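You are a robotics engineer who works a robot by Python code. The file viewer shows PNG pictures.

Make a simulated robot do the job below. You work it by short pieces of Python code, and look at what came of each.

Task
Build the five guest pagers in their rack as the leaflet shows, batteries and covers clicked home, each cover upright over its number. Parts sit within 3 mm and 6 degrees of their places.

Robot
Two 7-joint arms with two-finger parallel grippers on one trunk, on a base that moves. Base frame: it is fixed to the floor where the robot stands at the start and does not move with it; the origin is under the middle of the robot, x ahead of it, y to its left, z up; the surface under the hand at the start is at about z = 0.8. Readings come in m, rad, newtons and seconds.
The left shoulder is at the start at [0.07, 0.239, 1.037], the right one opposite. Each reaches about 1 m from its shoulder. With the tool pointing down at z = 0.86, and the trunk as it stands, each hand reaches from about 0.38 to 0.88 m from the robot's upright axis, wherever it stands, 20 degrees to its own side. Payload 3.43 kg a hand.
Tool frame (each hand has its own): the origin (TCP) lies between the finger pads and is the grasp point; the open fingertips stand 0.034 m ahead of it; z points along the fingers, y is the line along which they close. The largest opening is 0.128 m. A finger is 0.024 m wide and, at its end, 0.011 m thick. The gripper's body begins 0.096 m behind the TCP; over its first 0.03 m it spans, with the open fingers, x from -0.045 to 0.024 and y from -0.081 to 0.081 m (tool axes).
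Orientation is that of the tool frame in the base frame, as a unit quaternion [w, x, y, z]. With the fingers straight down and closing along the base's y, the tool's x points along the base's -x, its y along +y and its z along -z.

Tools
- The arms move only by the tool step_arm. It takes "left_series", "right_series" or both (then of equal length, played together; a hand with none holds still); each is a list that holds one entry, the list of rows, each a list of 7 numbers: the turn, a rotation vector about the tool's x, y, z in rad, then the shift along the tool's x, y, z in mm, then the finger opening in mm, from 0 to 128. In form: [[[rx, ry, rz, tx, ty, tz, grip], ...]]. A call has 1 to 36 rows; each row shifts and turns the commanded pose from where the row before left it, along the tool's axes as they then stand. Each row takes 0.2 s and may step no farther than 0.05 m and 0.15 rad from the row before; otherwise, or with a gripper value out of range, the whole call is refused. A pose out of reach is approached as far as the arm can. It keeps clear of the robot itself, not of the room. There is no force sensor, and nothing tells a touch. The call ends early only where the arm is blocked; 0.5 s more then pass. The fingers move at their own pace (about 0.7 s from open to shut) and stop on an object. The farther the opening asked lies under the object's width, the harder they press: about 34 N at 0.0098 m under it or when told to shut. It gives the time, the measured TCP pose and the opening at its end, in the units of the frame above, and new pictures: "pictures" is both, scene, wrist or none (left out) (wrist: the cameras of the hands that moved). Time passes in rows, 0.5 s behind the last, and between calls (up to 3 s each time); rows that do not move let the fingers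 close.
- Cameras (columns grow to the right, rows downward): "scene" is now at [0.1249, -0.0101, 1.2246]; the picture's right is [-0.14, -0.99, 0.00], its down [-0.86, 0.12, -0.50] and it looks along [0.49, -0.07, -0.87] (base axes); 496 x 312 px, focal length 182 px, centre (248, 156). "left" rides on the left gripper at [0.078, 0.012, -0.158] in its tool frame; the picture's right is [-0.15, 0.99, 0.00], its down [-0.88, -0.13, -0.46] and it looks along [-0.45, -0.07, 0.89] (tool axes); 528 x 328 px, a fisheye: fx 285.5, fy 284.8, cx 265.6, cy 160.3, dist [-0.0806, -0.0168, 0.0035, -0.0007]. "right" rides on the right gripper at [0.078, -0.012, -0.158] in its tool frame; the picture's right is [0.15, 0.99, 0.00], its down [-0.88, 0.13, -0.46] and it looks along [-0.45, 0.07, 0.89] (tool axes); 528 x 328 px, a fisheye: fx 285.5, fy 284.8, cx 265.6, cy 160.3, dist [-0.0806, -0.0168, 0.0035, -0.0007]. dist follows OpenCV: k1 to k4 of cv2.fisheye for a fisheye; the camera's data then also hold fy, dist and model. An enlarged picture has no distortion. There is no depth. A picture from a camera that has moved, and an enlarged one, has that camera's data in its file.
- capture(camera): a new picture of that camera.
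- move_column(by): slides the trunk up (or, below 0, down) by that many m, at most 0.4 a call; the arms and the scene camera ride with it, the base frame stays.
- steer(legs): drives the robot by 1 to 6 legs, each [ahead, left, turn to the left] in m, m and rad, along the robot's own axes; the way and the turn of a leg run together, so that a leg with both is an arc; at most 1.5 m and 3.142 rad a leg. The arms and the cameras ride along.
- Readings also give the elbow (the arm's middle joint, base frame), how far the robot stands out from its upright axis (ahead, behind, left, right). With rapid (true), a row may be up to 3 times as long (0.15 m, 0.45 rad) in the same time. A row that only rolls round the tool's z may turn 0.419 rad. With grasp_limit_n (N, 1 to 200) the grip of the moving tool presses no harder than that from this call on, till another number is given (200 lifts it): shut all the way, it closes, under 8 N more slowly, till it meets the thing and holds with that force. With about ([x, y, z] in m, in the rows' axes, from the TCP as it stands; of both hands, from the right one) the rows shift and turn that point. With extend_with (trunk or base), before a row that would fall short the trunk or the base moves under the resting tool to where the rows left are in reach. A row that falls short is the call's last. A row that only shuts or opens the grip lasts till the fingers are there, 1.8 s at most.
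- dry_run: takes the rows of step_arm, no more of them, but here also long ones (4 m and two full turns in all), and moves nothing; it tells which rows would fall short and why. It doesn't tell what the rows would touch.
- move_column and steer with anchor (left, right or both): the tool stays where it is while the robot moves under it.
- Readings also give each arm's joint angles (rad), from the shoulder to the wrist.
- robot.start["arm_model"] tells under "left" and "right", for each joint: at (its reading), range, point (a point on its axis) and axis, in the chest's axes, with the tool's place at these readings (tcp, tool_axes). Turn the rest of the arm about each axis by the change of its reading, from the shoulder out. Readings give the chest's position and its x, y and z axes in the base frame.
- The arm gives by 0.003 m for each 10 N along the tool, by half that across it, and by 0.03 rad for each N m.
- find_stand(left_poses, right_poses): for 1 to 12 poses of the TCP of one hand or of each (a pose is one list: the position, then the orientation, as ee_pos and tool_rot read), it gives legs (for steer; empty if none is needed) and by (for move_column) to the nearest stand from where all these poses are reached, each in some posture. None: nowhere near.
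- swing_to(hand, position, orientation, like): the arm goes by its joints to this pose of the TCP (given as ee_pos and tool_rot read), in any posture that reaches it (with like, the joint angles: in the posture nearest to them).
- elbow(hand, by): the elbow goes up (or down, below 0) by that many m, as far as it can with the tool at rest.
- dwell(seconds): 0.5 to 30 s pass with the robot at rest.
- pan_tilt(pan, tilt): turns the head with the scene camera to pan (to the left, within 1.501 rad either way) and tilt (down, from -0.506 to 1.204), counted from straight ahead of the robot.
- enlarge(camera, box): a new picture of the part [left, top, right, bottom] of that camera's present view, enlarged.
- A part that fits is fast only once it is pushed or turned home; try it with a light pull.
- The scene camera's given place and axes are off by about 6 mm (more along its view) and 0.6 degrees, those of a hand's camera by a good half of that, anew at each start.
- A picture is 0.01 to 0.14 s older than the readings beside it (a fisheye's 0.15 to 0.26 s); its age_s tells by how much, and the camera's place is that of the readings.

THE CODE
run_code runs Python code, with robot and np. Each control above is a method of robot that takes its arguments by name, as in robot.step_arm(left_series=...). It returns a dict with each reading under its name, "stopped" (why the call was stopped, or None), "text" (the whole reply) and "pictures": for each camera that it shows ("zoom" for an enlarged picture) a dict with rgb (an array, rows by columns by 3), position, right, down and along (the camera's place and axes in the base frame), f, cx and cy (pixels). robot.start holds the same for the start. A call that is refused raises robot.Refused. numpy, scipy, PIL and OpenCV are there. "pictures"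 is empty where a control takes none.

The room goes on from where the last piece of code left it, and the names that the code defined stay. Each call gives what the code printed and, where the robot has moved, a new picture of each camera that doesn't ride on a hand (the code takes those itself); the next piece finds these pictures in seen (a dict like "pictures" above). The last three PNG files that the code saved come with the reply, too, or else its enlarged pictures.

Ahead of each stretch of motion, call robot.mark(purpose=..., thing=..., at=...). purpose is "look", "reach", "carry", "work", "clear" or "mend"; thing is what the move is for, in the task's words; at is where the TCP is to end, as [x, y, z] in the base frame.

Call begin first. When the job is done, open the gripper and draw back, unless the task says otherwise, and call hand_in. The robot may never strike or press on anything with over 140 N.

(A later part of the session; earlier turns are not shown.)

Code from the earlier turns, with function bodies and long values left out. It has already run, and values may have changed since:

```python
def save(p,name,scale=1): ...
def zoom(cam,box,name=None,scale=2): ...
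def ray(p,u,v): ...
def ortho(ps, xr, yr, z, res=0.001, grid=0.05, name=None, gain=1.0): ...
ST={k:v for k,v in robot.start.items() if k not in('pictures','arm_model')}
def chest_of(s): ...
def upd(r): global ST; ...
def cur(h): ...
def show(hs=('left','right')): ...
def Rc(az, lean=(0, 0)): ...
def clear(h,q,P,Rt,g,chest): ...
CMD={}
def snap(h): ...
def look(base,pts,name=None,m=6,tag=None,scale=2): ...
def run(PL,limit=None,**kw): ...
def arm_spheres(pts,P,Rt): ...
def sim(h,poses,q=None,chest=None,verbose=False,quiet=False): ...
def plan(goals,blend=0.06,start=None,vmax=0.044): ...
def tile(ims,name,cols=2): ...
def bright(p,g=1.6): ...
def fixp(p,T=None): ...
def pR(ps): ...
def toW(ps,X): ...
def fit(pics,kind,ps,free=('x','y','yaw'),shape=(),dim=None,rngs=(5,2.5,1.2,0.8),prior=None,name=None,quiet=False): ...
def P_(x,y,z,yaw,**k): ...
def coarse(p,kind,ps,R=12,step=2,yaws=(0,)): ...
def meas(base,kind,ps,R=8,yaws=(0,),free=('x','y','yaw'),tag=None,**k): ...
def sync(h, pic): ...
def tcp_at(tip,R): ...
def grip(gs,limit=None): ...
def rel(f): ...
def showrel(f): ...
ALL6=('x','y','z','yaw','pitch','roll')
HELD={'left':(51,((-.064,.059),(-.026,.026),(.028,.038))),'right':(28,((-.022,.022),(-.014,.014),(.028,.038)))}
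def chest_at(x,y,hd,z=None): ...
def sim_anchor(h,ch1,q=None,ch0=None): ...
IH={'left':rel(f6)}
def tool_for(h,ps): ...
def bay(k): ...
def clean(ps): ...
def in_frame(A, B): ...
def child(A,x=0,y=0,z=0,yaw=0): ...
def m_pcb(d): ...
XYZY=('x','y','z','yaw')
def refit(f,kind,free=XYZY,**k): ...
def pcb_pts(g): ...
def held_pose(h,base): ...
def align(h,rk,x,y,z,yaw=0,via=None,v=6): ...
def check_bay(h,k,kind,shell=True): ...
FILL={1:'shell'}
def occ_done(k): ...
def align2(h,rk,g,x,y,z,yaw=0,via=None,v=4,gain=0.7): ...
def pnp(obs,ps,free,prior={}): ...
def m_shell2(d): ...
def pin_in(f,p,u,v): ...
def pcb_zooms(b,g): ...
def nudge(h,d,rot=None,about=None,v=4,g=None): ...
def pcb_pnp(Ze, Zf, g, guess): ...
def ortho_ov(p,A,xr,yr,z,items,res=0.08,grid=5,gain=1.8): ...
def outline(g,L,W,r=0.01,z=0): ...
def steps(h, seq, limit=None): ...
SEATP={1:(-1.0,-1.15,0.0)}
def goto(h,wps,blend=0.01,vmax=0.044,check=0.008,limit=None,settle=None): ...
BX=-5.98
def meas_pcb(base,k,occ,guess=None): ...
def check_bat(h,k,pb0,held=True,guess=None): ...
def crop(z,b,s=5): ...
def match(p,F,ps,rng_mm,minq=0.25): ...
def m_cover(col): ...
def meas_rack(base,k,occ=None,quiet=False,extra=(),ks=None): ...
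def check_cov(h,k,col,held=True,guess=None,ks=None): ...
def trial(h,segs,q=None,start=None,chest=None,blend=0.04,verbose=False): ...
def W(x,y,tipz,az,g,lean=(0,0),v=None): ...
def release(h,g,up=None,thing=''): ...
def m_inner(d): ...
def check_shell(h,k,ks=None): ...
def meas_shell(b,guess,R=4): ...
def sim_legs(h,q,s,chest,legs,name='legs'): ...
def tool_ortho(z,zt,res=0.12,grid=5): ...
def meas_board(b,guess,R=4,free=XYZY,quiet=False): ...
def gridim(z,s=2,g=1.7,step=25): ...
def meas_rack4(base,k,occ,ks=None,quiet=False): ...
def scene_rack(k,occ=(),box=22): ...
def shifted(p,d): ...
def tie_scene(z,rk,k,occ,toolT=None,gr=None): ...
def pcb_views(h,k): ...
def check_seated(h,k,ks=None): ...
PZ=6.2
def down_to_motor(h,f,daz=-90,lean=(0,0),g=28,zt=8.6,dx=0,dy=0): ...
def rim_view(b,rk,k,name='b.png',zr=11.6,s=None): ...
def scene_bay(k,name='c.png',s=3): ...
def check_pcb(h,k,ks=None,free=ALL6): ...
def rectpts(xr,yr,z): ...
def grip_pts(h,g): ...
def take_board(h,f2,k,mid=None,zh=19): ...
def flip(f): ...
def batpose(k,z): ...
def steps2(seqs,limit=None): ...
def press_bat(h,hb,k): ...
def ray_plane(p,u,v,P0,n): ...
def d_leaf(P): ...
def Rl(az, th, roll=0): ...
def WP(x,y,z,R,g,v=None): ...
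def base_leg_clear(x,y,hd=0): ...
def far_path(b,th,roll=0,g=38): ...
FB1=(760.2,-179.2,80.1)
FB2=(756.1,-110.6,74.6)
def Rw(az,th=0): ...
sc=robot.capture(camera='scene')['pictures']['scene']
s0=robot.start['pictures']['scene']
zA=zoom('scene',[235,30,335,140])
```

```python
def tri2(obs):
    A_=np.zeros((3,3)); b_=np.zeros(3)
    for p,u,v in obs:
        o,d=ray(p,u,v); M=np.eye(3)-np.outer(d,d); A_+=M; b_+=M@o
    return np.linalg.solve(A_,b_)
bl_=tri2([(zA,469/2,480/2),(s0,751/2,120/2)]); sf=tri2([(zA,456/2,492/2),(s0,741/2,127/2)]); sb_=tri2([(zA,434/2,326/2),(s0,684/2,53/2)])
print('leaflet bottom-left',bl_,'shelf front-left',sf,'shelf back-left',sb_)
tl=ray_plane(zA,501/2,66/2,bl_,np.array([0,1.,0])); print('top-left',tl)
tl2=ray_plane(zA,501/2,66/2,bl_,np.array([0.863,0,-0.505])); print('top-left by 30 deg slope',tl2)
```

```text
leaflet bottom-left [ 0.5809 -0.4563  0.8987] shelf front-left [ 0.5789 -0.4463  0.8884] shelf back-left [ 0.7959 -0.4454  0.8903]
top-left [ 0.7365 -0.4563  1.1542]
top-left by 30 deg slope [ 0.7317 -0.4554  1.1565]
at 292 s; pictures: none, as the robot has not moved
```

```python
def d_bench(P):
    B=np.array([0.58,-0.455,0.898]); u=np.array([0,-1.,0]); v=np.array([0.154,0,0.257]); lv=np.linalg.norm(v); v/=lv
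    Q=P-B; a=np.clip(Q@u,0,0.45); b=np.clip(Q@v,0,lv); d1=np.linalg.norm(Q-a[:,None]*u-b[:,None]*v,axis=1)
    lo=np.array([0.575,-0.9,0.7]); hi=np.array([0.83,-0.445,0.895]); d2=np.linalg.norm(P-np.clip(P,lo,hi),axis=1); return np.minimum(d1,d2)
_clear0=globals().get('_clear0',clear)
def clear(h,q,P,Rt,g,chest):
    c,pts=_clear0(h,q,P,Rt,g,chest); S,r=arm_spheres(pts,P,Rt); G=grip_pts(h,g)@Rt.T+P; c['bench']=min((d_bench(S)-r).min(),d_bench(G).min()); return c,pts
def arc(x0,y0,h0,x1,y1,h1):
    th=np.radians(h1-h0); D=np.array([x1-x0,y1-y0]); a=np.radians(h0)+th/2; c,s=np.cos(a),np.sin(a); k=np.sinc(th/2/np.pi)
    return [float((c*D[0]+s*D[1])/k),float((-s*D[0]+c*D[1])/k),float(th)]
def arc_clear(x,y,h,legs):
    o=[]
    for a,l,t in legs:
        for i in range(20):
            hm=np.radians(h)+t/40; x+=(np.cos(hm)*a-np.sin(hm)*l)/20; y+=(np.sin(hm)*a+np.cos(hm)*l)/20; h+=np.degrees(t)/20; o.append(base_leg_clear(x,y,h))
    return round(min(o)),round(x,3),round(y,3),round(h,1)
x0,y0,h0=ST['robot x, y, heading']; h0=np.degrees(h0)
legs1=[arc(x0,y0,h0,-0.15,-0.255,39)]; legs2=[arc(x0,y0,h0,-0.18,-0.272,20),arc(-0.18,-0.272,20,-0.15,-0.255,39)]
print(legs1,arc_clear(x0,y0,h0,legs1)); print(legs2,arc_clear(x0,y0,h0,legs2))
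ch1=chest_at(-0.145,-0.251,39,1.338)
qR,sR=trial('right',[('R out',[W(500,-300,890,62,38)])]); qR=sim_anchor('right',ch1,qR)
def far_in(b,th,g=38,roll=0):
    x,y,az=b; R=Rl(az,-th,roll); u=np.array([np.cos(np.radians(az)),np.sin(np.radians(az))]); zt=799.5+2+12*np.sin(np.radians(th))
    return [WP(640,-270,868,Rl(az,-14),g),WP(728,-252,855,Rl(az,-18),g),WP(x-u[0]*14,y-u[1]*14,zt+26,R,g)],WP(x,y,zt,R,g)
for b_,th in ((FB1,15),(FB1,20),(FB2,28),(FB2,32)):
    w,wg=far_in(b_,th); q,s=trial('right',[('in th%d'%th,w),('down',[wg])],qR,sR,ch1)
```

```text
[[0.05338213575285702, 0.033276116651818614, 0.6916784082777885]] (26, np.float64(-0.15), np.float64(-0.255), np.float64(39.0))
[[0.013865892017468939, 0.02925235660537349, 0.3600658503988659], [0.03464037395684434, 2.3447314803506997e-05, 0.33161255787892263]] (34, np.float64(-0.15), np.float64(-0.255), np.float64(39.0))
R out: right 10 rows; min {'back': 261, 'left': 582, 'leafA': 161, 'leafG': 106, 'table': 215, 'bench': 129} err 0.0000 limit 0.36 end q [ 1.3   0.14 -1.6   1.15 -1.78  1.4  -0.06] sw 86 elbow [ 0.298 -0.565  1.224]
right anchor {'back': 266, 'left': 643, 'leafA': 165, 'leafG': 108, 'table': 240, 'bench': 130} err 0.0000 [ 1.17  1.26 -1.6   1.97 -1.85  1.25  0.36] sw 100
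in th15: right 9 rows; min {'back': 10, 'left': 587, 'leafA': 51, 'leafG': 17, 'table': 171, 'bench': 62} err 0.0001 limit 0.60 end q [ 1.15  0.75 -1.48  0.67 -1.39  1.05 -0.9 ] sw 95 elbow [ 0.465 -0.41   1.208]
down: right 3 rows; min {'back': 7, 'left': 573, 'leafA': 37, 'leafG': 37, 'table': 145, 'bench': 112} err 0.0000 limit 0.45 end q [ 1.13  0.65 -1.46  0.48 -1.36  1.04 -1.  ] sw 94 elbow [ 0.458 -0.37   1.19 ]
in th20: right 9 rows; min {'back': 12, 'left': 605, 'leafA': 63, 'leafG': 18, 'table': 167, 'bench': 61} err 0.0001 limit 0.60 end q [ 1.12  0.8  -1.44  0.72 -1.33  0.99 -0.94] sw 95 elbow [ 0.462 -0.433  1.204]
down: right 3 rows; min {'back': 9, 'left': 591, 'leafA': 51, 'leafG': 41, 'table': 141, 'bench': 92} err 0.0000 limit 0.53 end q [ 1.09  0.71 -1.42  0.56 -1.31  0.98 -1.03] sw 94 elbow [ 0.458 -0.397  1.187]
in th28: right 11 rows; min {'back': 25, 'left': 555, 'leafA': 17, 'leafG': 12, 'table': 156, 'bench': 67} err 0.0000 limit 0.60 end q [ 1.08  0.77 -1.4   0.81 -1.34  0.84 -0.79] sw 92 elbow [ 0.459 -0.426  1.192]
down: right 3 rows; min {'back': 22, 'left': 541, 'leafA': 11, 'leafG': 14, 'table': 130, 'bench': 117} err 0.0000 limit 0.62 end q [ 1.06  0.68 -1.37  0.65 -1.31  0.84 -0.88] sw 90 elbow [ 0.453 -0.391  1.175]
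in th32: right 11 rows; min {'back': 28, 'left': 555, 'leafA': 27, 'leafG': 12, 'table': 149, 'bench': 65} err 0.0000 limit 0.60 end q [ 1.04  0.8  -1.36  0.84 -1.29  0.78 -0.84] sw 91 elbow [ 0.455 -0.441  1.186]
down: right 3 rows; min {'back': 24, 'left': 542, 'leafA': 21, 'leafG': 14, 'table': 123, 'bench': 104} err 0.0000 limit 0.66 end q [ 1.02  0.72 -1.33  0.69 -1.26  0.79 -0.94] sw 90 elbow [ 0.45  -0.408  1.169]
at 292 s; pictures: none, as the robot has not moved
```

```python
goals={'right':[W(360,-255,885,30,40),W(500,-300,890,62,38)],'left':[W(300,165,872,-62,60),W(388,236,856,-130,72)]}
PL=plan(goals,0.04); qs={h:sim(h,PL[h])[0] for h in PL}
for h in PL: sim_anchor(h,ch1,qs[h])
robot.mark(purpose='reach',thing='battery behind the leaflet (left hand waits over the yellow cover)',at=[0.758,-0.195,0.838])
r=run(PL)
bl=snap('left'); cY=meas(bl,'yellow',P_(390,238,799.5,230),R=6,free=XYZY); cY['img'].save('a.png')
x0,y0,h0=ST['robot x, y, heading']; h0=np.degrees(h0)
legs2=[arc(x0,y0,h0,-0.18,-0.272,20),arc(-0.18,-0.272,20,-0.15,-0.255,39)]
r=upd(robot.steer(legs=legs2,anchor='both')); show()
for h in ('left','right'): CMD[h]=cur(h)+(CMD[h][2],)
```

```text
right 18 rows; min {'back': 261, 'left': 580, 'leafA': 161, 'leafG': 106, 'table': 214, 'bench': 129} err 0.0000 limit 0.36 end q [ 1.31  0.14 -1.6   1.15 -1.78  1.4  -0.06] sw 86 elbow [ 0.298 -0.565  1.224]
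left 18 rows; min {'back': 376, 'left': 30, 'leafA': 197, 'leafG': 85, 'table': 204, 'bench': 566} err 0.0000 limit 0.30 end q [ 0.79  1.08 -0.98  1.46 -1.9   1.41 -1.96] sw 83 elbow [0.062 0.307 1.19 ]
right anchor {'back': 266, 'left': 643, 'leafA': 165, 'leafG': 108, 'table': 240, 'bench': 130} err 0.0000 [ 1.17  1.26 -1.6   1.97 -1.85  1.25  0.36] sw 100
left anchor {'back': 379, 'left': 54, 'leafA': 201, 'leafG': 98, 'table': 206, 'bench': 647} err 0.0000 [ 1.11  0.11 -1.22  0.93 -2.1   1.52 -2.19] sw 64
right err mm [-0.1  0.4 -0.1] deg [-0.37  0.18 -0.15] grip 0.0388 elbow [0.2933, -0.5677, 1.2127] q [1.283, 0.136, -1.543, 1.148, -1.831, 1.447, -0.059]
left err mm [ 1.1  0.6 -1.2] deg [-0.1   0.21 -0.05] grip 0.0717 elbow [0.0661, 0.3101, 1.2155] q [0.939, 1.121, -1.213, 1.468, -1.813, 1.326, -1.937]
yellow {'x': 390.71, 'y': 237.54, 'z': 798.75, 'yaw': 230.26, 'n': 94.0, 'rms': 0.13} of 112 {}
left [0.3911 0.233  0.8889] cam az -130.1 z [ 0.0001  0.0045 -1.    ] grip 0.0717 elbow [0.0519, 0.2472, 1.1766] q [1.176, 0.117, -1.375, 0.949, -1.977, 1.457, -2.138]
right [ 0.4987 -0.3033  0.9234] cam az 61.8 z [-0.0062 -0.0014 -1.    ] grip 0.0388 elbow [0.418, -0.6145, 1.2656] q [1.084, 1.283, -1.485, 1.981, -1.854, 1.279, 0.34]
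t 302.6 base [-0.1489, -0.2462, 0.689] chest [-0.1428, -0.249, 1.3363] out [0.778, 0.299, 0.337, 0.718]
at 303 s; pictures: scene, a.png
```

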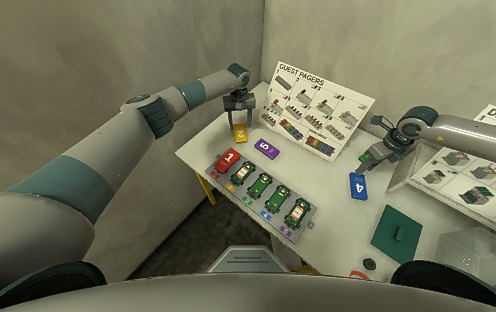

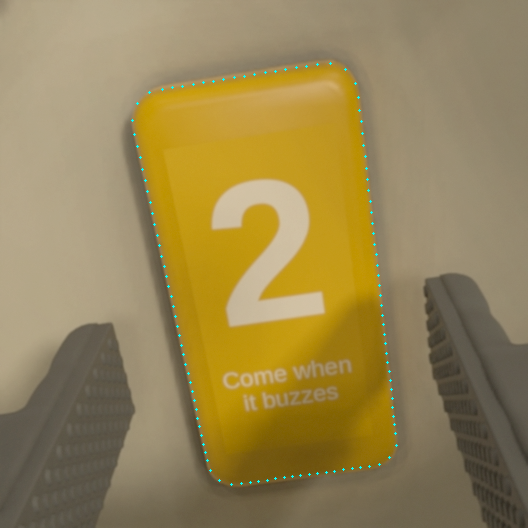

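```python
bl=snap('left'); cY2=meas(bl,'yellow',clean(cY),R=6,free=XYZY)
br=snap('right'); cB=meas(br,'blue',P_(486,-333,799.5,207.3),R=6,free=XYZY); tile([cY2['img'],cB['img']],'a.png')
w,wg=far_in(FB1,25); w=[w[0],WP(728,-252,855,Rl(80.1,-22),38)]
r=goto('right',w,blend=0.03,settle=2)
br=snap('right'); save(bright(br,1.3),'b.png',2)
fb1=meas(br,'bat',P_(*FB1[:2],799.5,FB1[2]),R=6,free=XYZY); fb2=meas(br,'bat',P_(*FB2[:2],799.5,FB2[2]),R=6,free=XYZY); tile([cY2['img'],cB['img'],fb1['img'],fb2['img']],'a.png')
```

```text
yellow {'x': 391.26, 'y': 238.46, 'z': 798.67, 'yaw': 230.26, 'n': 89.0, 'rms': 0.14} of 112 {}
blue {'x': 485.62, 'y': -333.63, 'z': 798.7, 'yaw': 207.23, 'n': 67.0, 'rms': 0.06} of 67 {}
right err mm [1.8 3.1 1.1] deg [-0.06  0.13 -0.08] grip 0.0388 elbow [0.446, -0.5308, 1.2194] q [1.023, 1.047, -1.304, 1.091, -1.422, 0.972, -0.812]
bat {'x': 759.36, 'y': -180.97, 'z': 799.79, 'yaw': 79.88, 'n': 60.0, 'rms': 0.02} of 60 {}
bat {'x': 755.64, 'y': -112.6, 'z': 800.61, 'yaw': 74.3, 'n': 30.0, 'rms': 0.02} of 30 {}
at 306 s; pictures: scene, b.png, a.png
```

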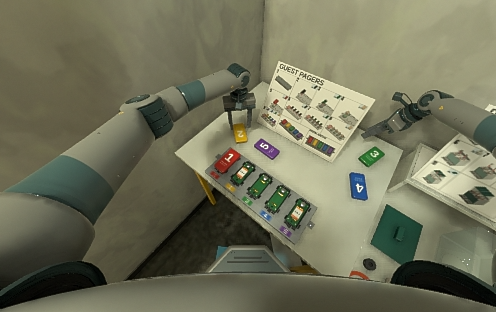

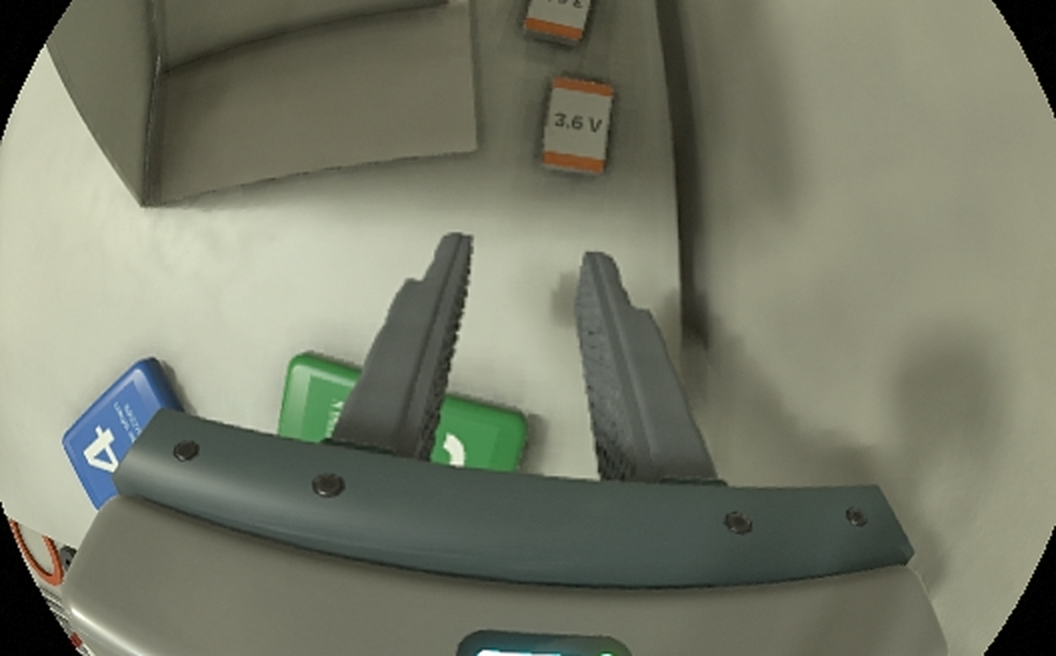

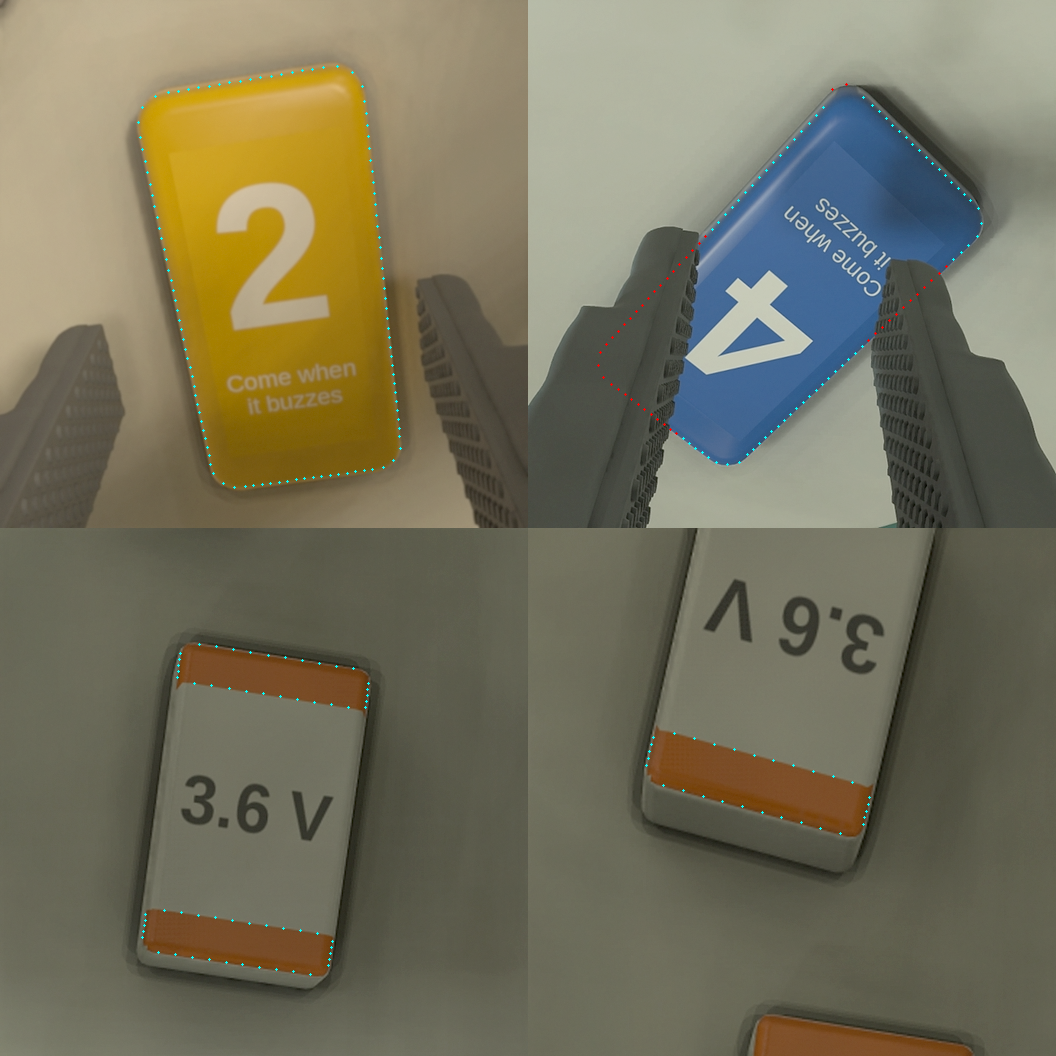

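```python
def far_pose(f,th,shift,z,side=0):
    R=Rl(f['yaw'],-th); return tcp_at(toW(dict(clean(f),z=799.5),[[shift,side,z]])[0],R),R
sync('right',fb1['pic'])
Ph,Rh=far_pose(fb1,25,0,26,1.5)
r=goto('right',[(Ph+[-0.004,-0.02,0.008],Rh,38),(Ph,Rh,38,14)],blend=0.01,settle=2,check=0.005)
br=snap('right'); f=meas(br,'bat',clean(fb1),R=4,free=XYZY); 
def tips_in(f): P,R=f['pic']['T']; return in_frame(f,P_(*(1000*(P+R.apply([0,0,.034]))),0))[0]
print('tips in battery frame',tips_in(f).round(2)); f['img'].save('a.png'); zoom('scene',[340,80,440,160],'b.png')
```

```text
right err mm [-2.2 -0.9 -0.5] deg [0.02 0.11 0.25] grip 0.0388 elbow [0.4546, -0.4544, 1.1867] q [1.028, 0.848, -1.267, 0.812, -1.381, 0.956, -0.946]
bat {'x': 759.9, 'y': -181.52, 'z': 798.98, 'yaw': 79.86, 'n': 60.0, 'rms': 0.03} of 60 {}
tips in battery frame [-1.66  4.06 25.95]
at 307 s; pictures: scene, a.png, b.png
```

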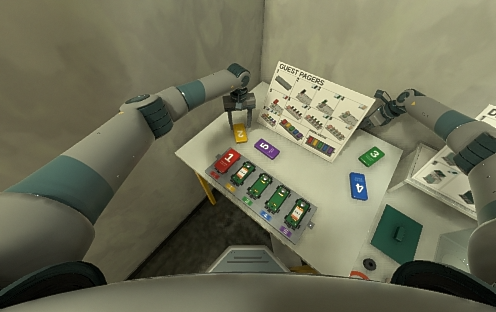

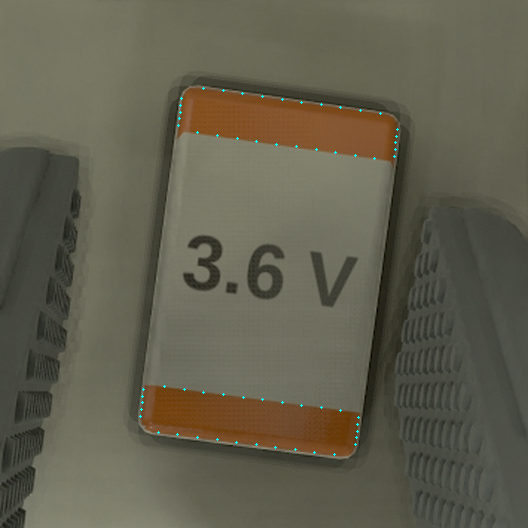

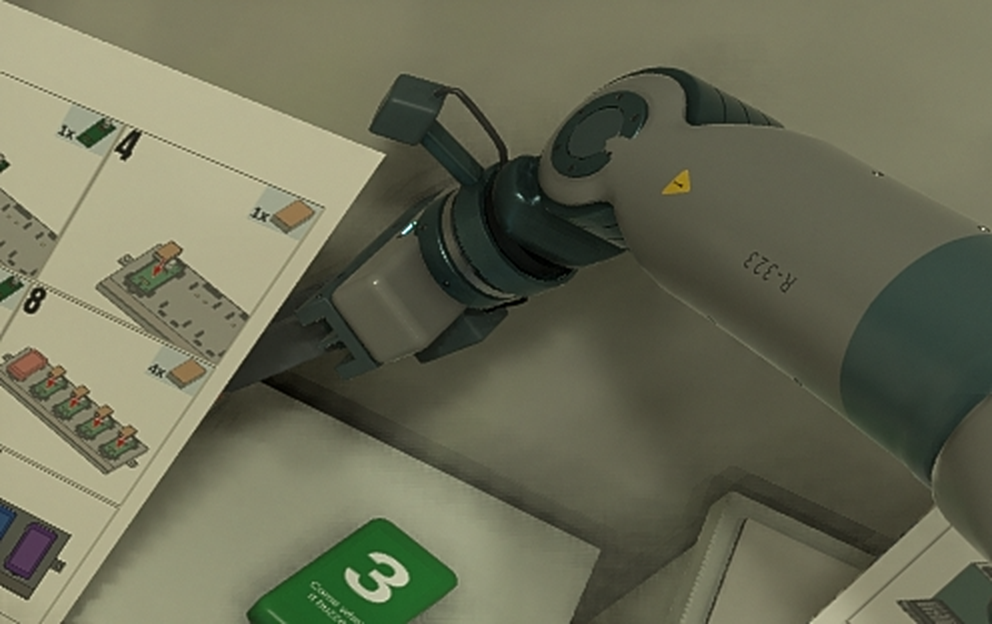

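```python
def move_tips(h,f,target,v=8,settle=3,g=None):
    d=pR(f).apply(np.array(target)-tips_in(f))/1000; P,R,g0=CMD[h]
    return goto(h,[(P+d,R,g0 if g is None else g,v)],settle=settle,check=0.004)
r=move_tips('right',f,(6,0.8,7.2))
br=snap('right'); f=meas(br,'bat',clean(f),R=3,free=XYZY); print('tips in battery frame',tips_in(f).round(2)); f['img'].save('a.png')
```

```text
right err mm [-1.3 -1.4 -0.2] deg [0.08 0.04 0.16] grip 0.0388 elbow [0.4531, -0.4276, 1.1742] q [1.019, 0.784, -1.251, 0.689, -1.36, 0.955, -1.021]
bat {'x': 759.72, 'y': -181.95, 'z': 799.8, 'yaw': 79.89, 'n': 60.0, 'rms': 0.03} of 60 {}
tips in battery frame [ 6.85 -0.4   6.5 ]
at 308 s; pictures: scene, a.png
```

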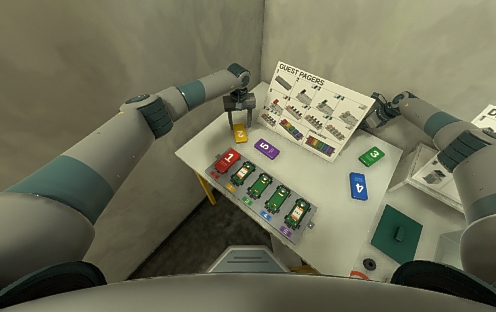

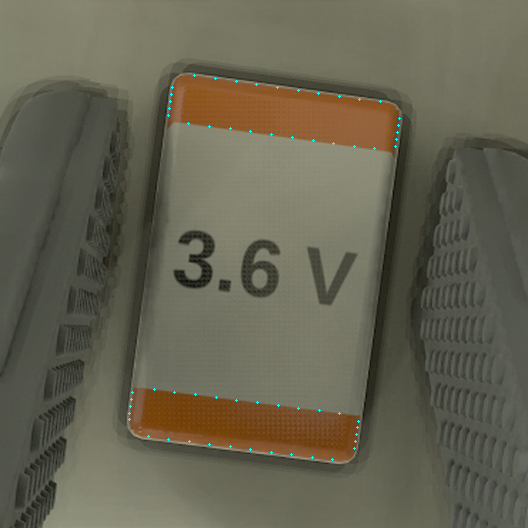

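```python
def take_far(f,k,th,out):
    r=grip({'right':0},limit=20); assert 0.026<ST['right_grip_width']<0.029
    b=snap('right'); hB=meas(b,'bat',clean(f),R=2,free=XYZY); showrel(hB); hB['img'].save('b.png')
    IH['right']=rel(flip(hB)); HELD['right']=(28,((-.03,.022),(-.014,.014),(.018,.045)))
    sync('right',hB['pic']); P0,R0_,_=CMD['right']; u=np.array([np.cos(np.radians(f['yaw'])),np.sin(np.radians(f['yaw'])),0])
    Pa,Ra=tool_for('right',batpose(k,20))
    w=[(P0-0.006*u+[-0.002,0,0.024],R0_,0,12)]+out+[WP(480,-270,885,Rl(125,-th),0),(Pa+[0.04,-0.025,0.026],Ra,0),(Pa,Ra,0,14)]
    robot.mark(purpose='carry',thing='battery to bay %d'%k,at=[float(v) for v in tool_for('right',batpose(k,1.5))[0]])
    r=goto('right',w,blend=0.025,check=0.005); s=SEATP[k]
    return check_bat('right',k,child(bay(k),s[0],s[1],PZ,s[2]))
br,hb,pb=take_far(f,4,25,[WP(728,-250,852,Rl(80,-24),0),WP(640,-272,868,Rl(88,-22),0)])
```

```text
right grip 0.027
bat {'x': 760.37, 'y': -181.43, 'z': 799.91, 'yaw': 80.2, 'n': 47.0, 'rms': 0.03} of 47 {}
  in tool [-8.42  0.08 37.01] ypr [ 0.18 25.3   0.09]
right err mm [-2.3  1.9 -0.3] deg [-0.18 -0.12  0.14] grip 0.0 elbow [0.4436, -0.4136, 1.1469] q [0.977, 0.728, -1.529, 2.051, -1.723, 1.29, -1.197]
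battery on board [ -238.03   249.33 -1958.25] [-0.1  -0.2  -0.22] n 16 63 rms 0.05 0.10
  in tool [-632.6   256.21 1926.32] ypr [179.85 -25.3    0.05]
at 315 s; pictures: scene, b.png, a.png
```

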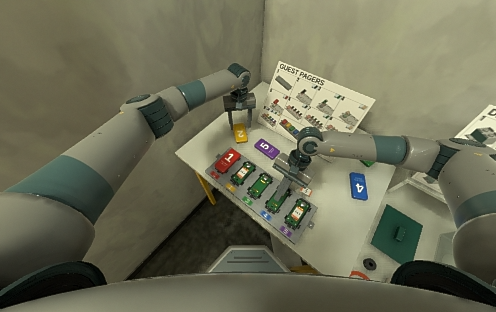

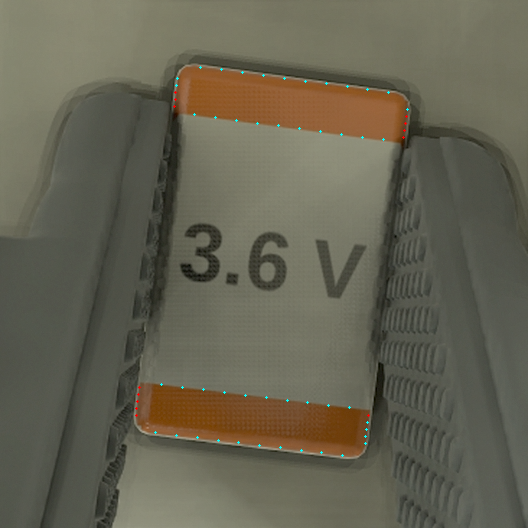

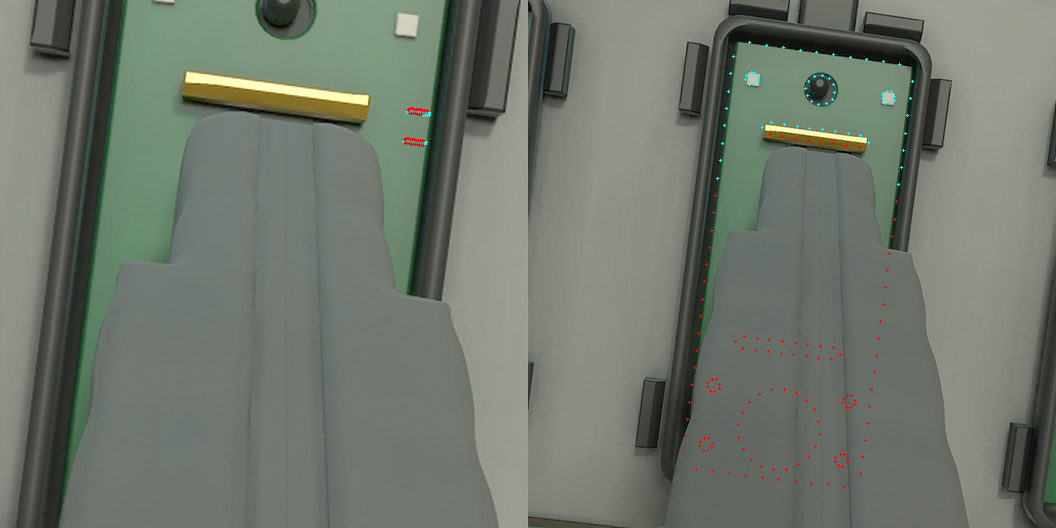

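```python
HELD['right']=(0,None)
sc=robot.capture(camera='scene')['pictures']['scene']; zs=zoom('scene',[275,165,345,235]); gridim(zs,2,1.4).save('a.png')
br=snap('right'); save(br,'b.png',2); zoom('scene',[200,120,420,260],'c.png')
print(ray_plane(sc,307,191,np.array([0,0,0.805]),np.array([0,0,1.])))
```

```text
[ 0.3313 -0.1789  0.805 ]
at 315 s; pictures: a.png, b.png, c.png
```

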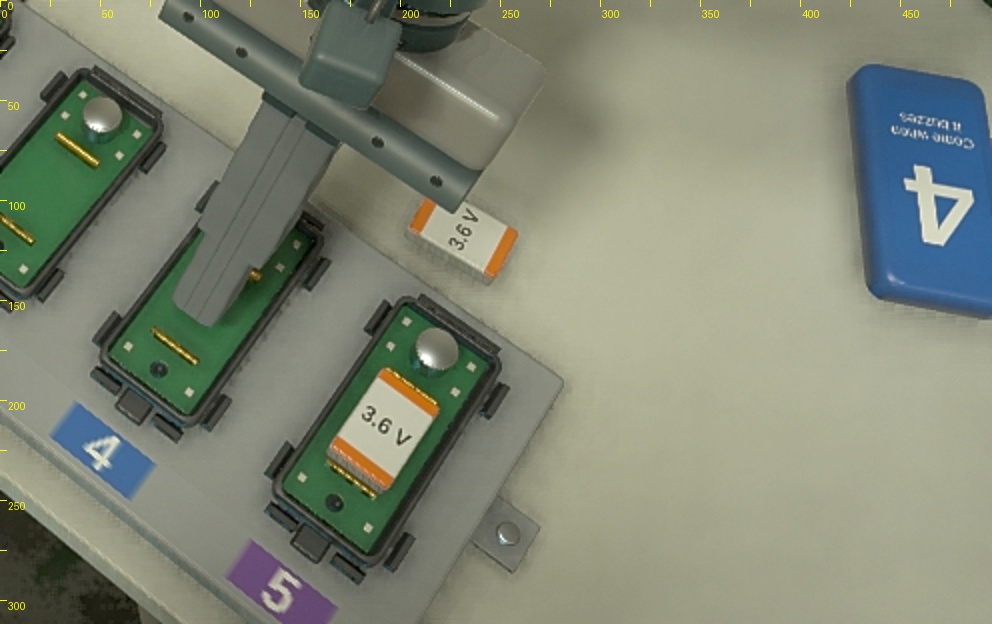

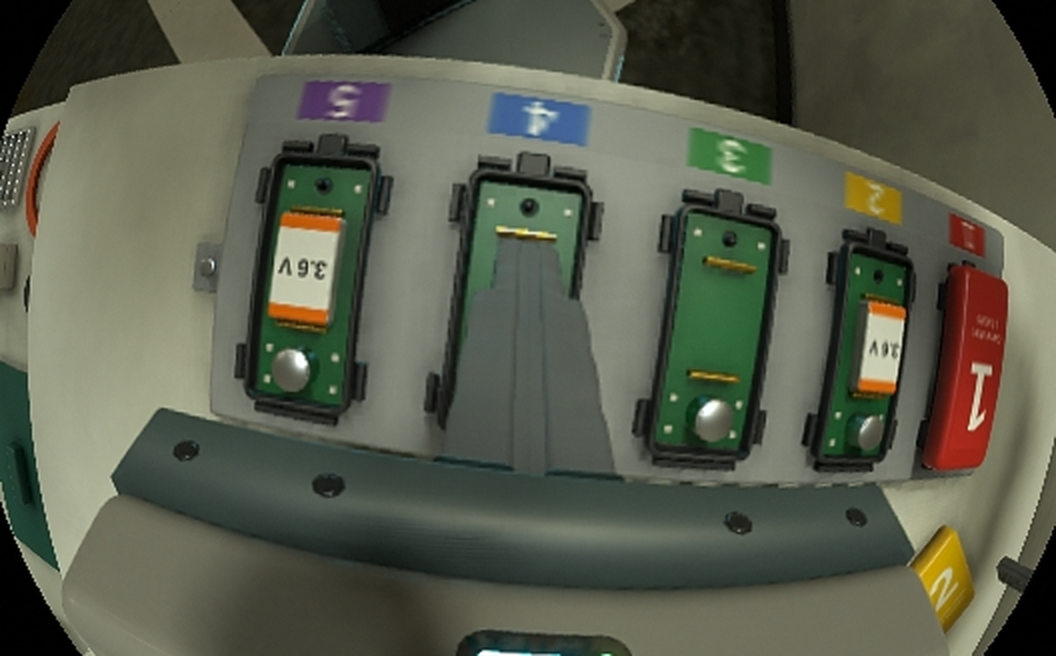

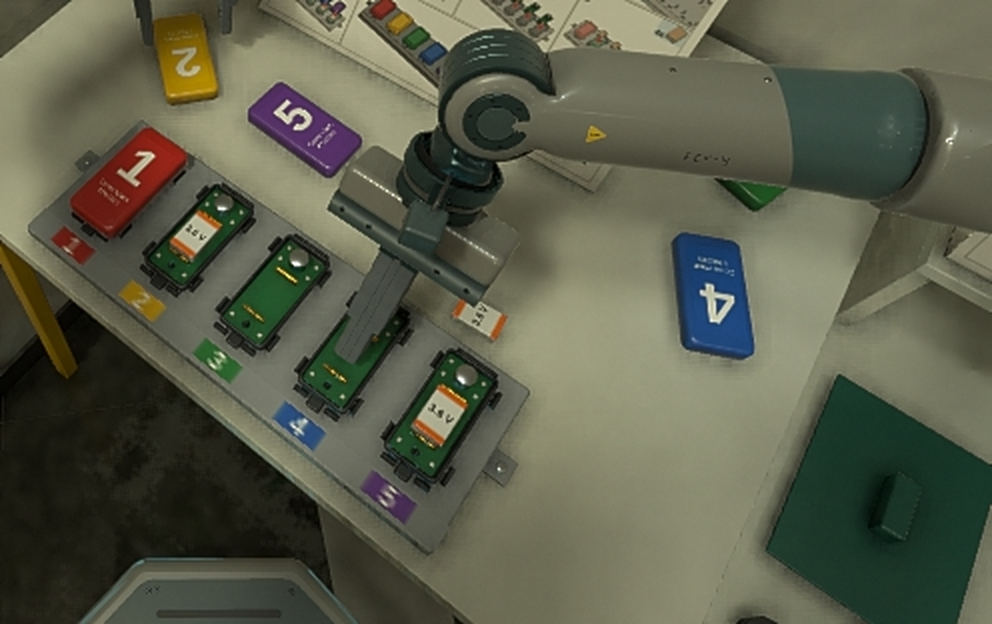

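```python
f0=fit(zs,'bat',coarse(zs,'bat',P_(329,-175,799.5,95),14,2,(-12,-6,0,6,12)),rngs=(3,2,1.2)); 
P0,R0_,_=CMD['right']
robot.mark(purpose='mend',thing='dropped battery beside the rack',at=[0.329,-0.175,0.839])
r=goto('right',[(P0+[0.012,-0.008,0.016],Rl(175,-22),20),W(f0['x']-8,f0['y']+4,858,f0['yaw']+8,34),W(f0['x']+1,f0['y'],836,f0['yaw'],35,v=16)],blend=0.012,settle=2)
br=snap('right'); f=meas(br,'bat',clean(f0),R=10,free=XYZY); print('tips in battery frame',tips_in(f).round(2)); f['img'].save('a.png')
z=fixp(look(fixp(br),np.array([[.28,-.21,.8],[.36,-.21,.8],[.28,-.14,.815],[.36,-.14,.815]]),m=2)); ortho(z,(0.28,0.365),(-0.215,-0.135),0.8145,0.00011,0.005,None,1.5).save('b.png')
```

```text
bat {'x': 328.55, 'y': -176.75, 'z': 799.5, 'yaw': 94.5, 'n': 42.0, 'rms': 0.17} of 50 {}
right err mm [-2.9 -0.  -1.5] deg [ 0.08  0.08 -0.04] grip 0.035 elbow [0.4318, -0.4958, 1.1559] q [0.874, 0.908, -1.44, 2.21, -2.168, 1.484, 0.339]
bat {'x': 326.89, 'y': -175.9, 'z': 799.49, 'yaw': 94.56, 'n': 60.0, 'rms': 0.03} of 60 {}
tips in battery frame [-1.86 -0.04 35.22]
at 319 s; pictures: scene, a.png, b.png
```

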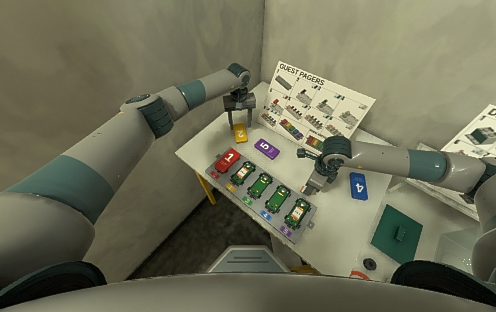

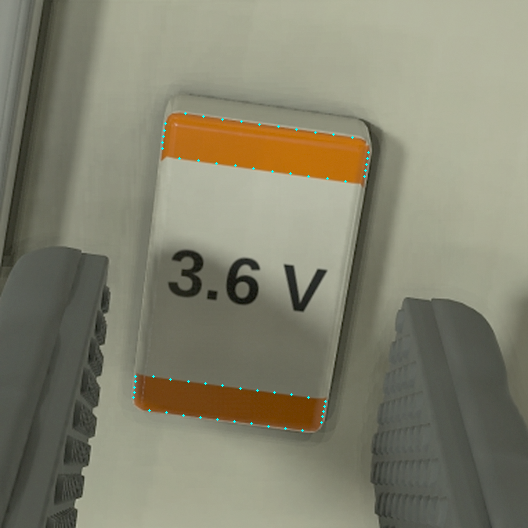

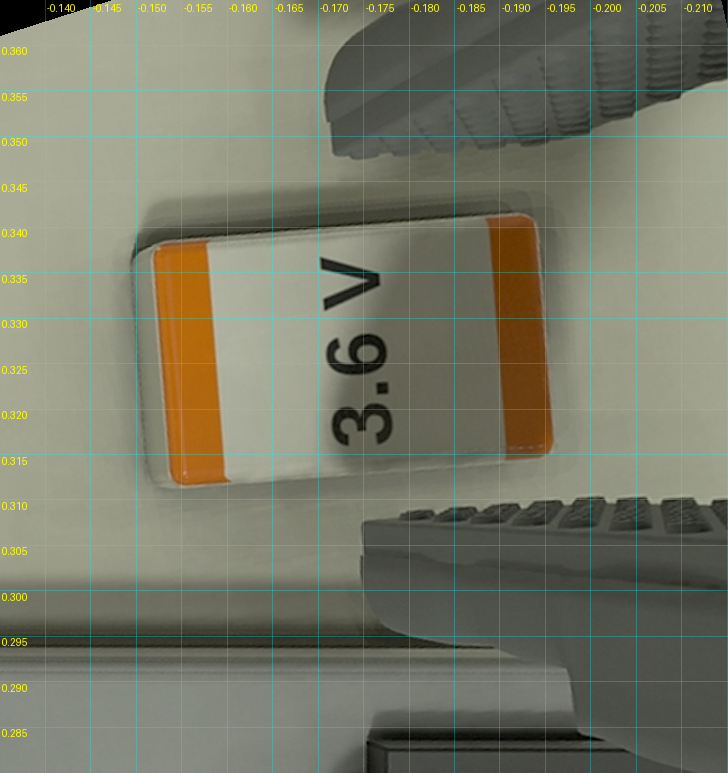

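```python
r=move_tips('right',f,(0,-0.3,4.6),v=10)
br=snap('right'); f=meas(br,'bat',clean(f),R=3,free=XYZY); print('tips in battery frame',tips_in(f).round(2)); f['img'].save('a.png')
```

```text
right err mm [-0.9 -0.4 -1.1] deg [ 0.08  0.08 -0.04] grip 0.035 elbow [0.4295, -0.493, 1.1421] q [0.834, 0.888, -1.457, 2.15, -2.217, 1.438, 0.318]
bat {'x': 328.47, 'y': -175.58, 'z': 799.0, 'yaw': 94.76, 'n': 60.0, 'rms': 0.02} of 60 {}
tips in battery frame [ 0.5  -0.55  5.17]
at 320 s; pictures: scene, a.png
```

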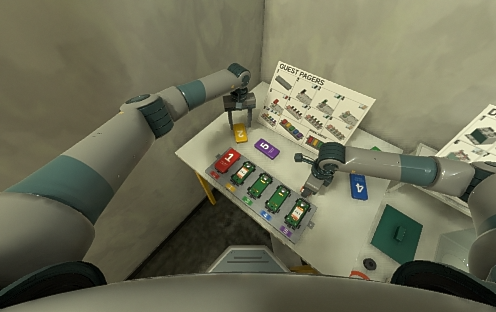

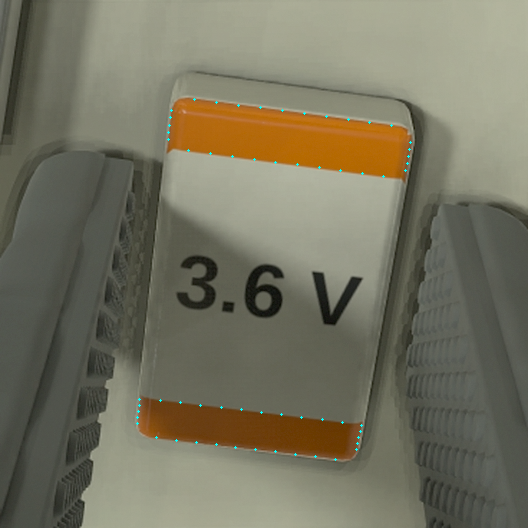

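```python
def close_bat(h,f,dz):
    r=steps(h,[((0,0,dz),None,1),((0,0,0),None,3,0)],limit=20)
    if ST[h+'_grip_width']>0.029: grip({h:0})
    assert 0.026<ST[h+'_grip_width']<0.029
    b=snap(h); hB=meas(b,'bat',clean(f),R=2,free=XYZY); showrel(hB); hB['img'].save('b.png')
    IH[h]=rel(flip(hB)); HELD[h]=(28,((-.023,.023),(-.014,.014),(.028,.04))); sync(h,hB['pic']); return hB
hB=close_bat('right',f,-1.0); P0,R0_,_=CMD['right']
Pa,Ra=tool_for('right',batpose(4,20))
robot.mark(purpose='carry',thing='battery to bay 4',at=[float(v) for v in tool_for('right',batpose(4,1.5))[0]])
r=goto('right',[(P0+[0,0,0.046],R0_,0,14),(Pa+[0.012,-0.008,0.014],Rc(172),0,30),(Pa,Ra,0,10)],blend=0.015); s=SEATP[4]
br,hb,pb=check_bat('right',4,child(bay(4),s[0],s[1],PZ,s[2]))
```

```text
right err mm [-2.3 -0.5  0. ] deg [-0.32 -0.17 -0.04] grip 0.0273 elbow [0.4256, -0.4912, 1.1391] q [0.834, 0.883, -1.459, 2.147, -2.218, 1.443, 0.319]
bat {'x': 329.12, 'y': -176.16, 'z': 801.11, 'yaw': 94.53, 'n': 52.0, 'rms': 0.03} of 52 {}
  in tool [-0.5   0.06 37.56] ypr [ 0.1  -0.31  0.14]
right err mm [-0.4 -0.3  0.1] deg [0.09 0.43 0.04] grip 0.027 elbow [0.4435, -0.3565, 1.149] q [1.065, 0.599, -1.719, 2.269, -2.178, 1.518, -0.742]
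battery on board [-0.66 -0.97 18.12] [-0.15  0.41  0.2 ] n 51 82 rms 0.04 0.11
  in tool [-0.25  0.05 39.94] ypr [179.98   0.31  -0.14]
at 327 s; pictures: scene, b.png, a.png
```

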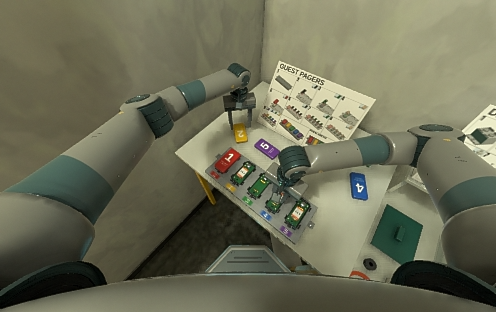

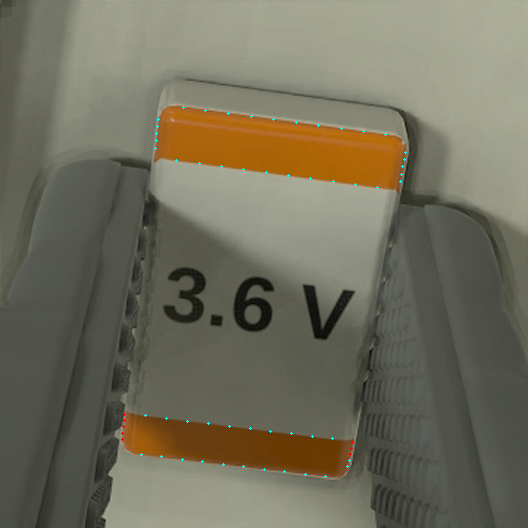

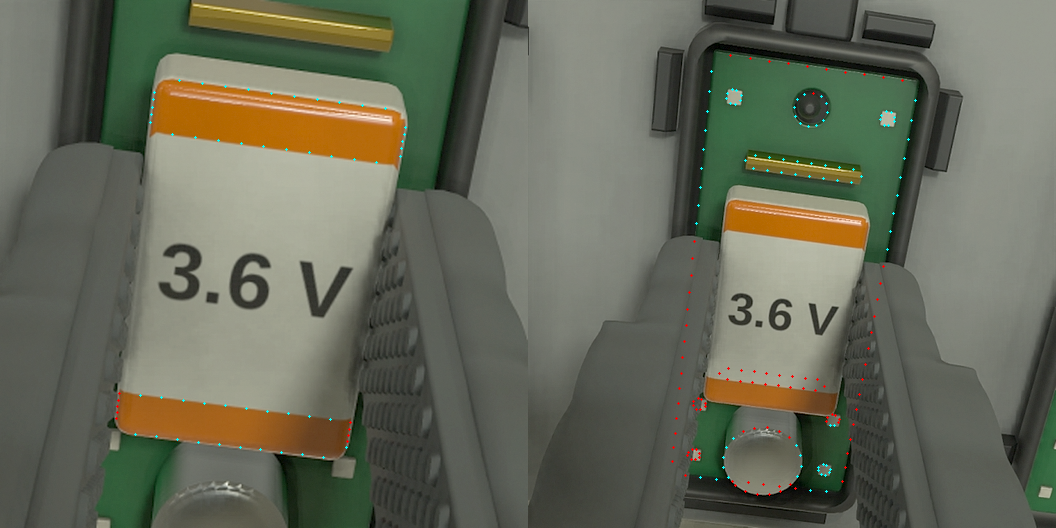

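```python
IH['right']=rel(hb)
r=steps('right',[((0.7,0.9,-9.3),(0,-0.3,0.1),3),((0,0,0),None,2)])
br,hb,pb=check_bat('right',4,pb)
```

```text
right err mm [-1.2  0.2  0.4] deg [ 0.09  0.16 -0.07] grip 0.027 elbow [0.4404, -0.3498, 1.1436] q [1.051, 0.588, -1.731, 2.251, -2.204, 1.517, -0.74]
battery on board [-0.43  0.77  9.17] [ 0.   -0.21  0.11] n 51 90 rms 0.05 0.10
  in tool [-0.26  0.02 39.99] ypr [179.96   0.31  -0.14]
at 328 s; pictures: scene, a.png
```

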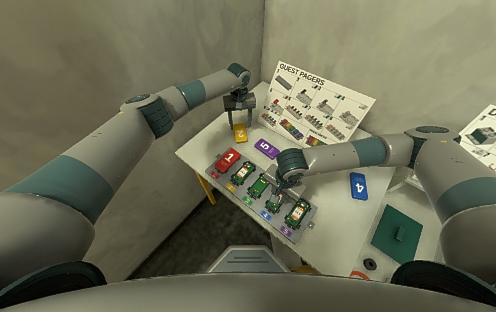

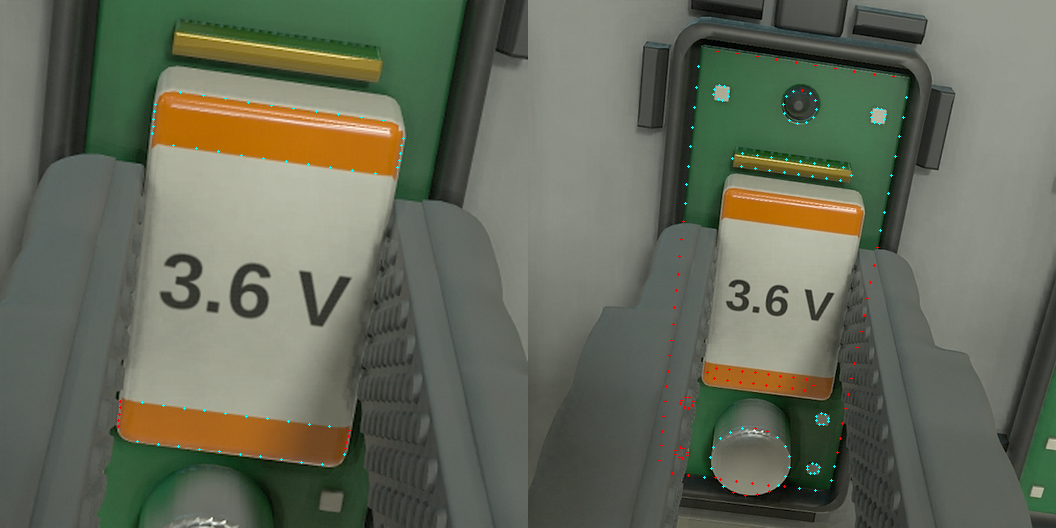

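```python
r=steps('right',[((0.35,-0.6,-2),None,1),((0,0,-5.3),None,2),((0,0,0),None,2),((0,0,0),None,2,34)]); HELD['right']=(0,None)
br,hb,pb=check_bat('right',4,pb,held=False,guess=child(pb,BX,0.2,1.3))
```

```text
right err mm [-1.3  1.1 -0.5] deg [ 0.09  0.39 -0.07] grip 0.034 elbow [0.4383, -0.3534, 1.1422] q [1.042, 0.59, -1.735, 2.238, -2.213, 1.503, -0.75]
battery on board [0.27 0.02 2.06] [-0.09  0.    0.  ] n 60 99 rms 0.07 0.11
  in tool [-0.71 -0.22 39.4 ] ypr [179.92   0.28  -0.18]
at 330 s; pictures: scene, a.png
```

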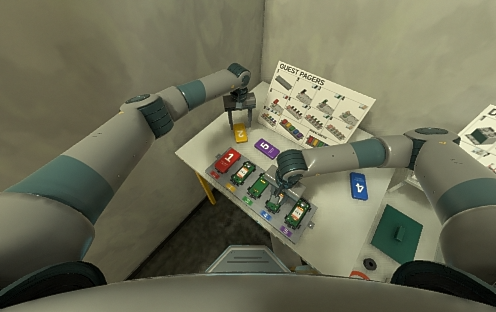

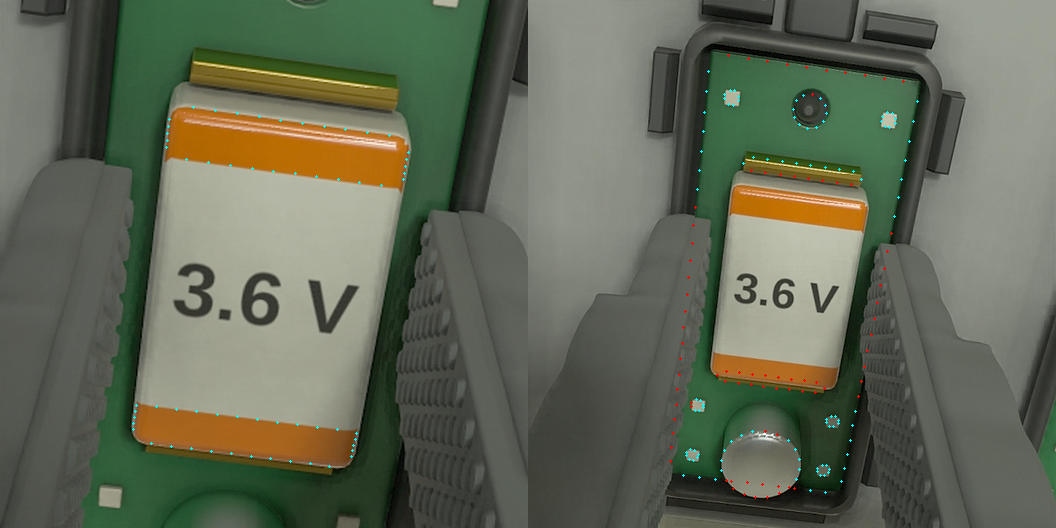

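```python
h6=refit(hb,'bat',free=ALL6); print(in_frame(pb,h6)); assert abs(in_frame(pb,h6)[1][1])<2
e0=(cur('right')[0]-CMD['right'][0])[2]*1000
e=press_bat('right',hb,4); print('give',e-e0)
robot.mark(purpose='clear',thing='battery 4',at=[float(v) for v in CMD['right'][0]+[0,0,0.045]])
r=steps('right',[((0,0,16),None,2),((0,0,28),None,2,38),((0,0,0),None,2,38)])
br,hb4_,pb4_=check_bat('right',4,pb,held=False,guess=clean(hb)); FILL[4]='bat'
```

```text
bat {'x': 217.85, 'y': -102.4, 'z': 823.34, 'yaw': 0.19, 'pitch': 1.11, 'roll': -0.07, 'n': 60.0, 'rms': 0.02} of 60 {}
(array([-6.3403, -0.0411,  3.1492]), array([-0.0559,  1.1135, -0.0726]))
right err mm [-1.4 -0.3 12.1] deg [ 0.32  0.5  -0.06] grip 0.0042 elbow [0.4432, -0.3527, 1.1461] q [1.049, 0.593, -1.726, 2.239, -2.197, 1.504, -0.759]
give 12.59946077196894
right err mm [-0.9 -0.8 -0.8] deg [ 0.21 -0.07  0.05] grip 0.0382 elbow [0.4483, -0.3503, 1.1588] q [1.091, 0.6, -1.695, 2.306, -2.145, 1.557, -0.726]
battery on board [0.33 0.03 1.77] [-0.09  0.    0.  ] n 60 130 rms 0.07 0.11
  in tool [ 1.25  0.62 76.62] ypr [179.85   0.62  -0.34]
at 336 s; pictures: scene, a.png
```

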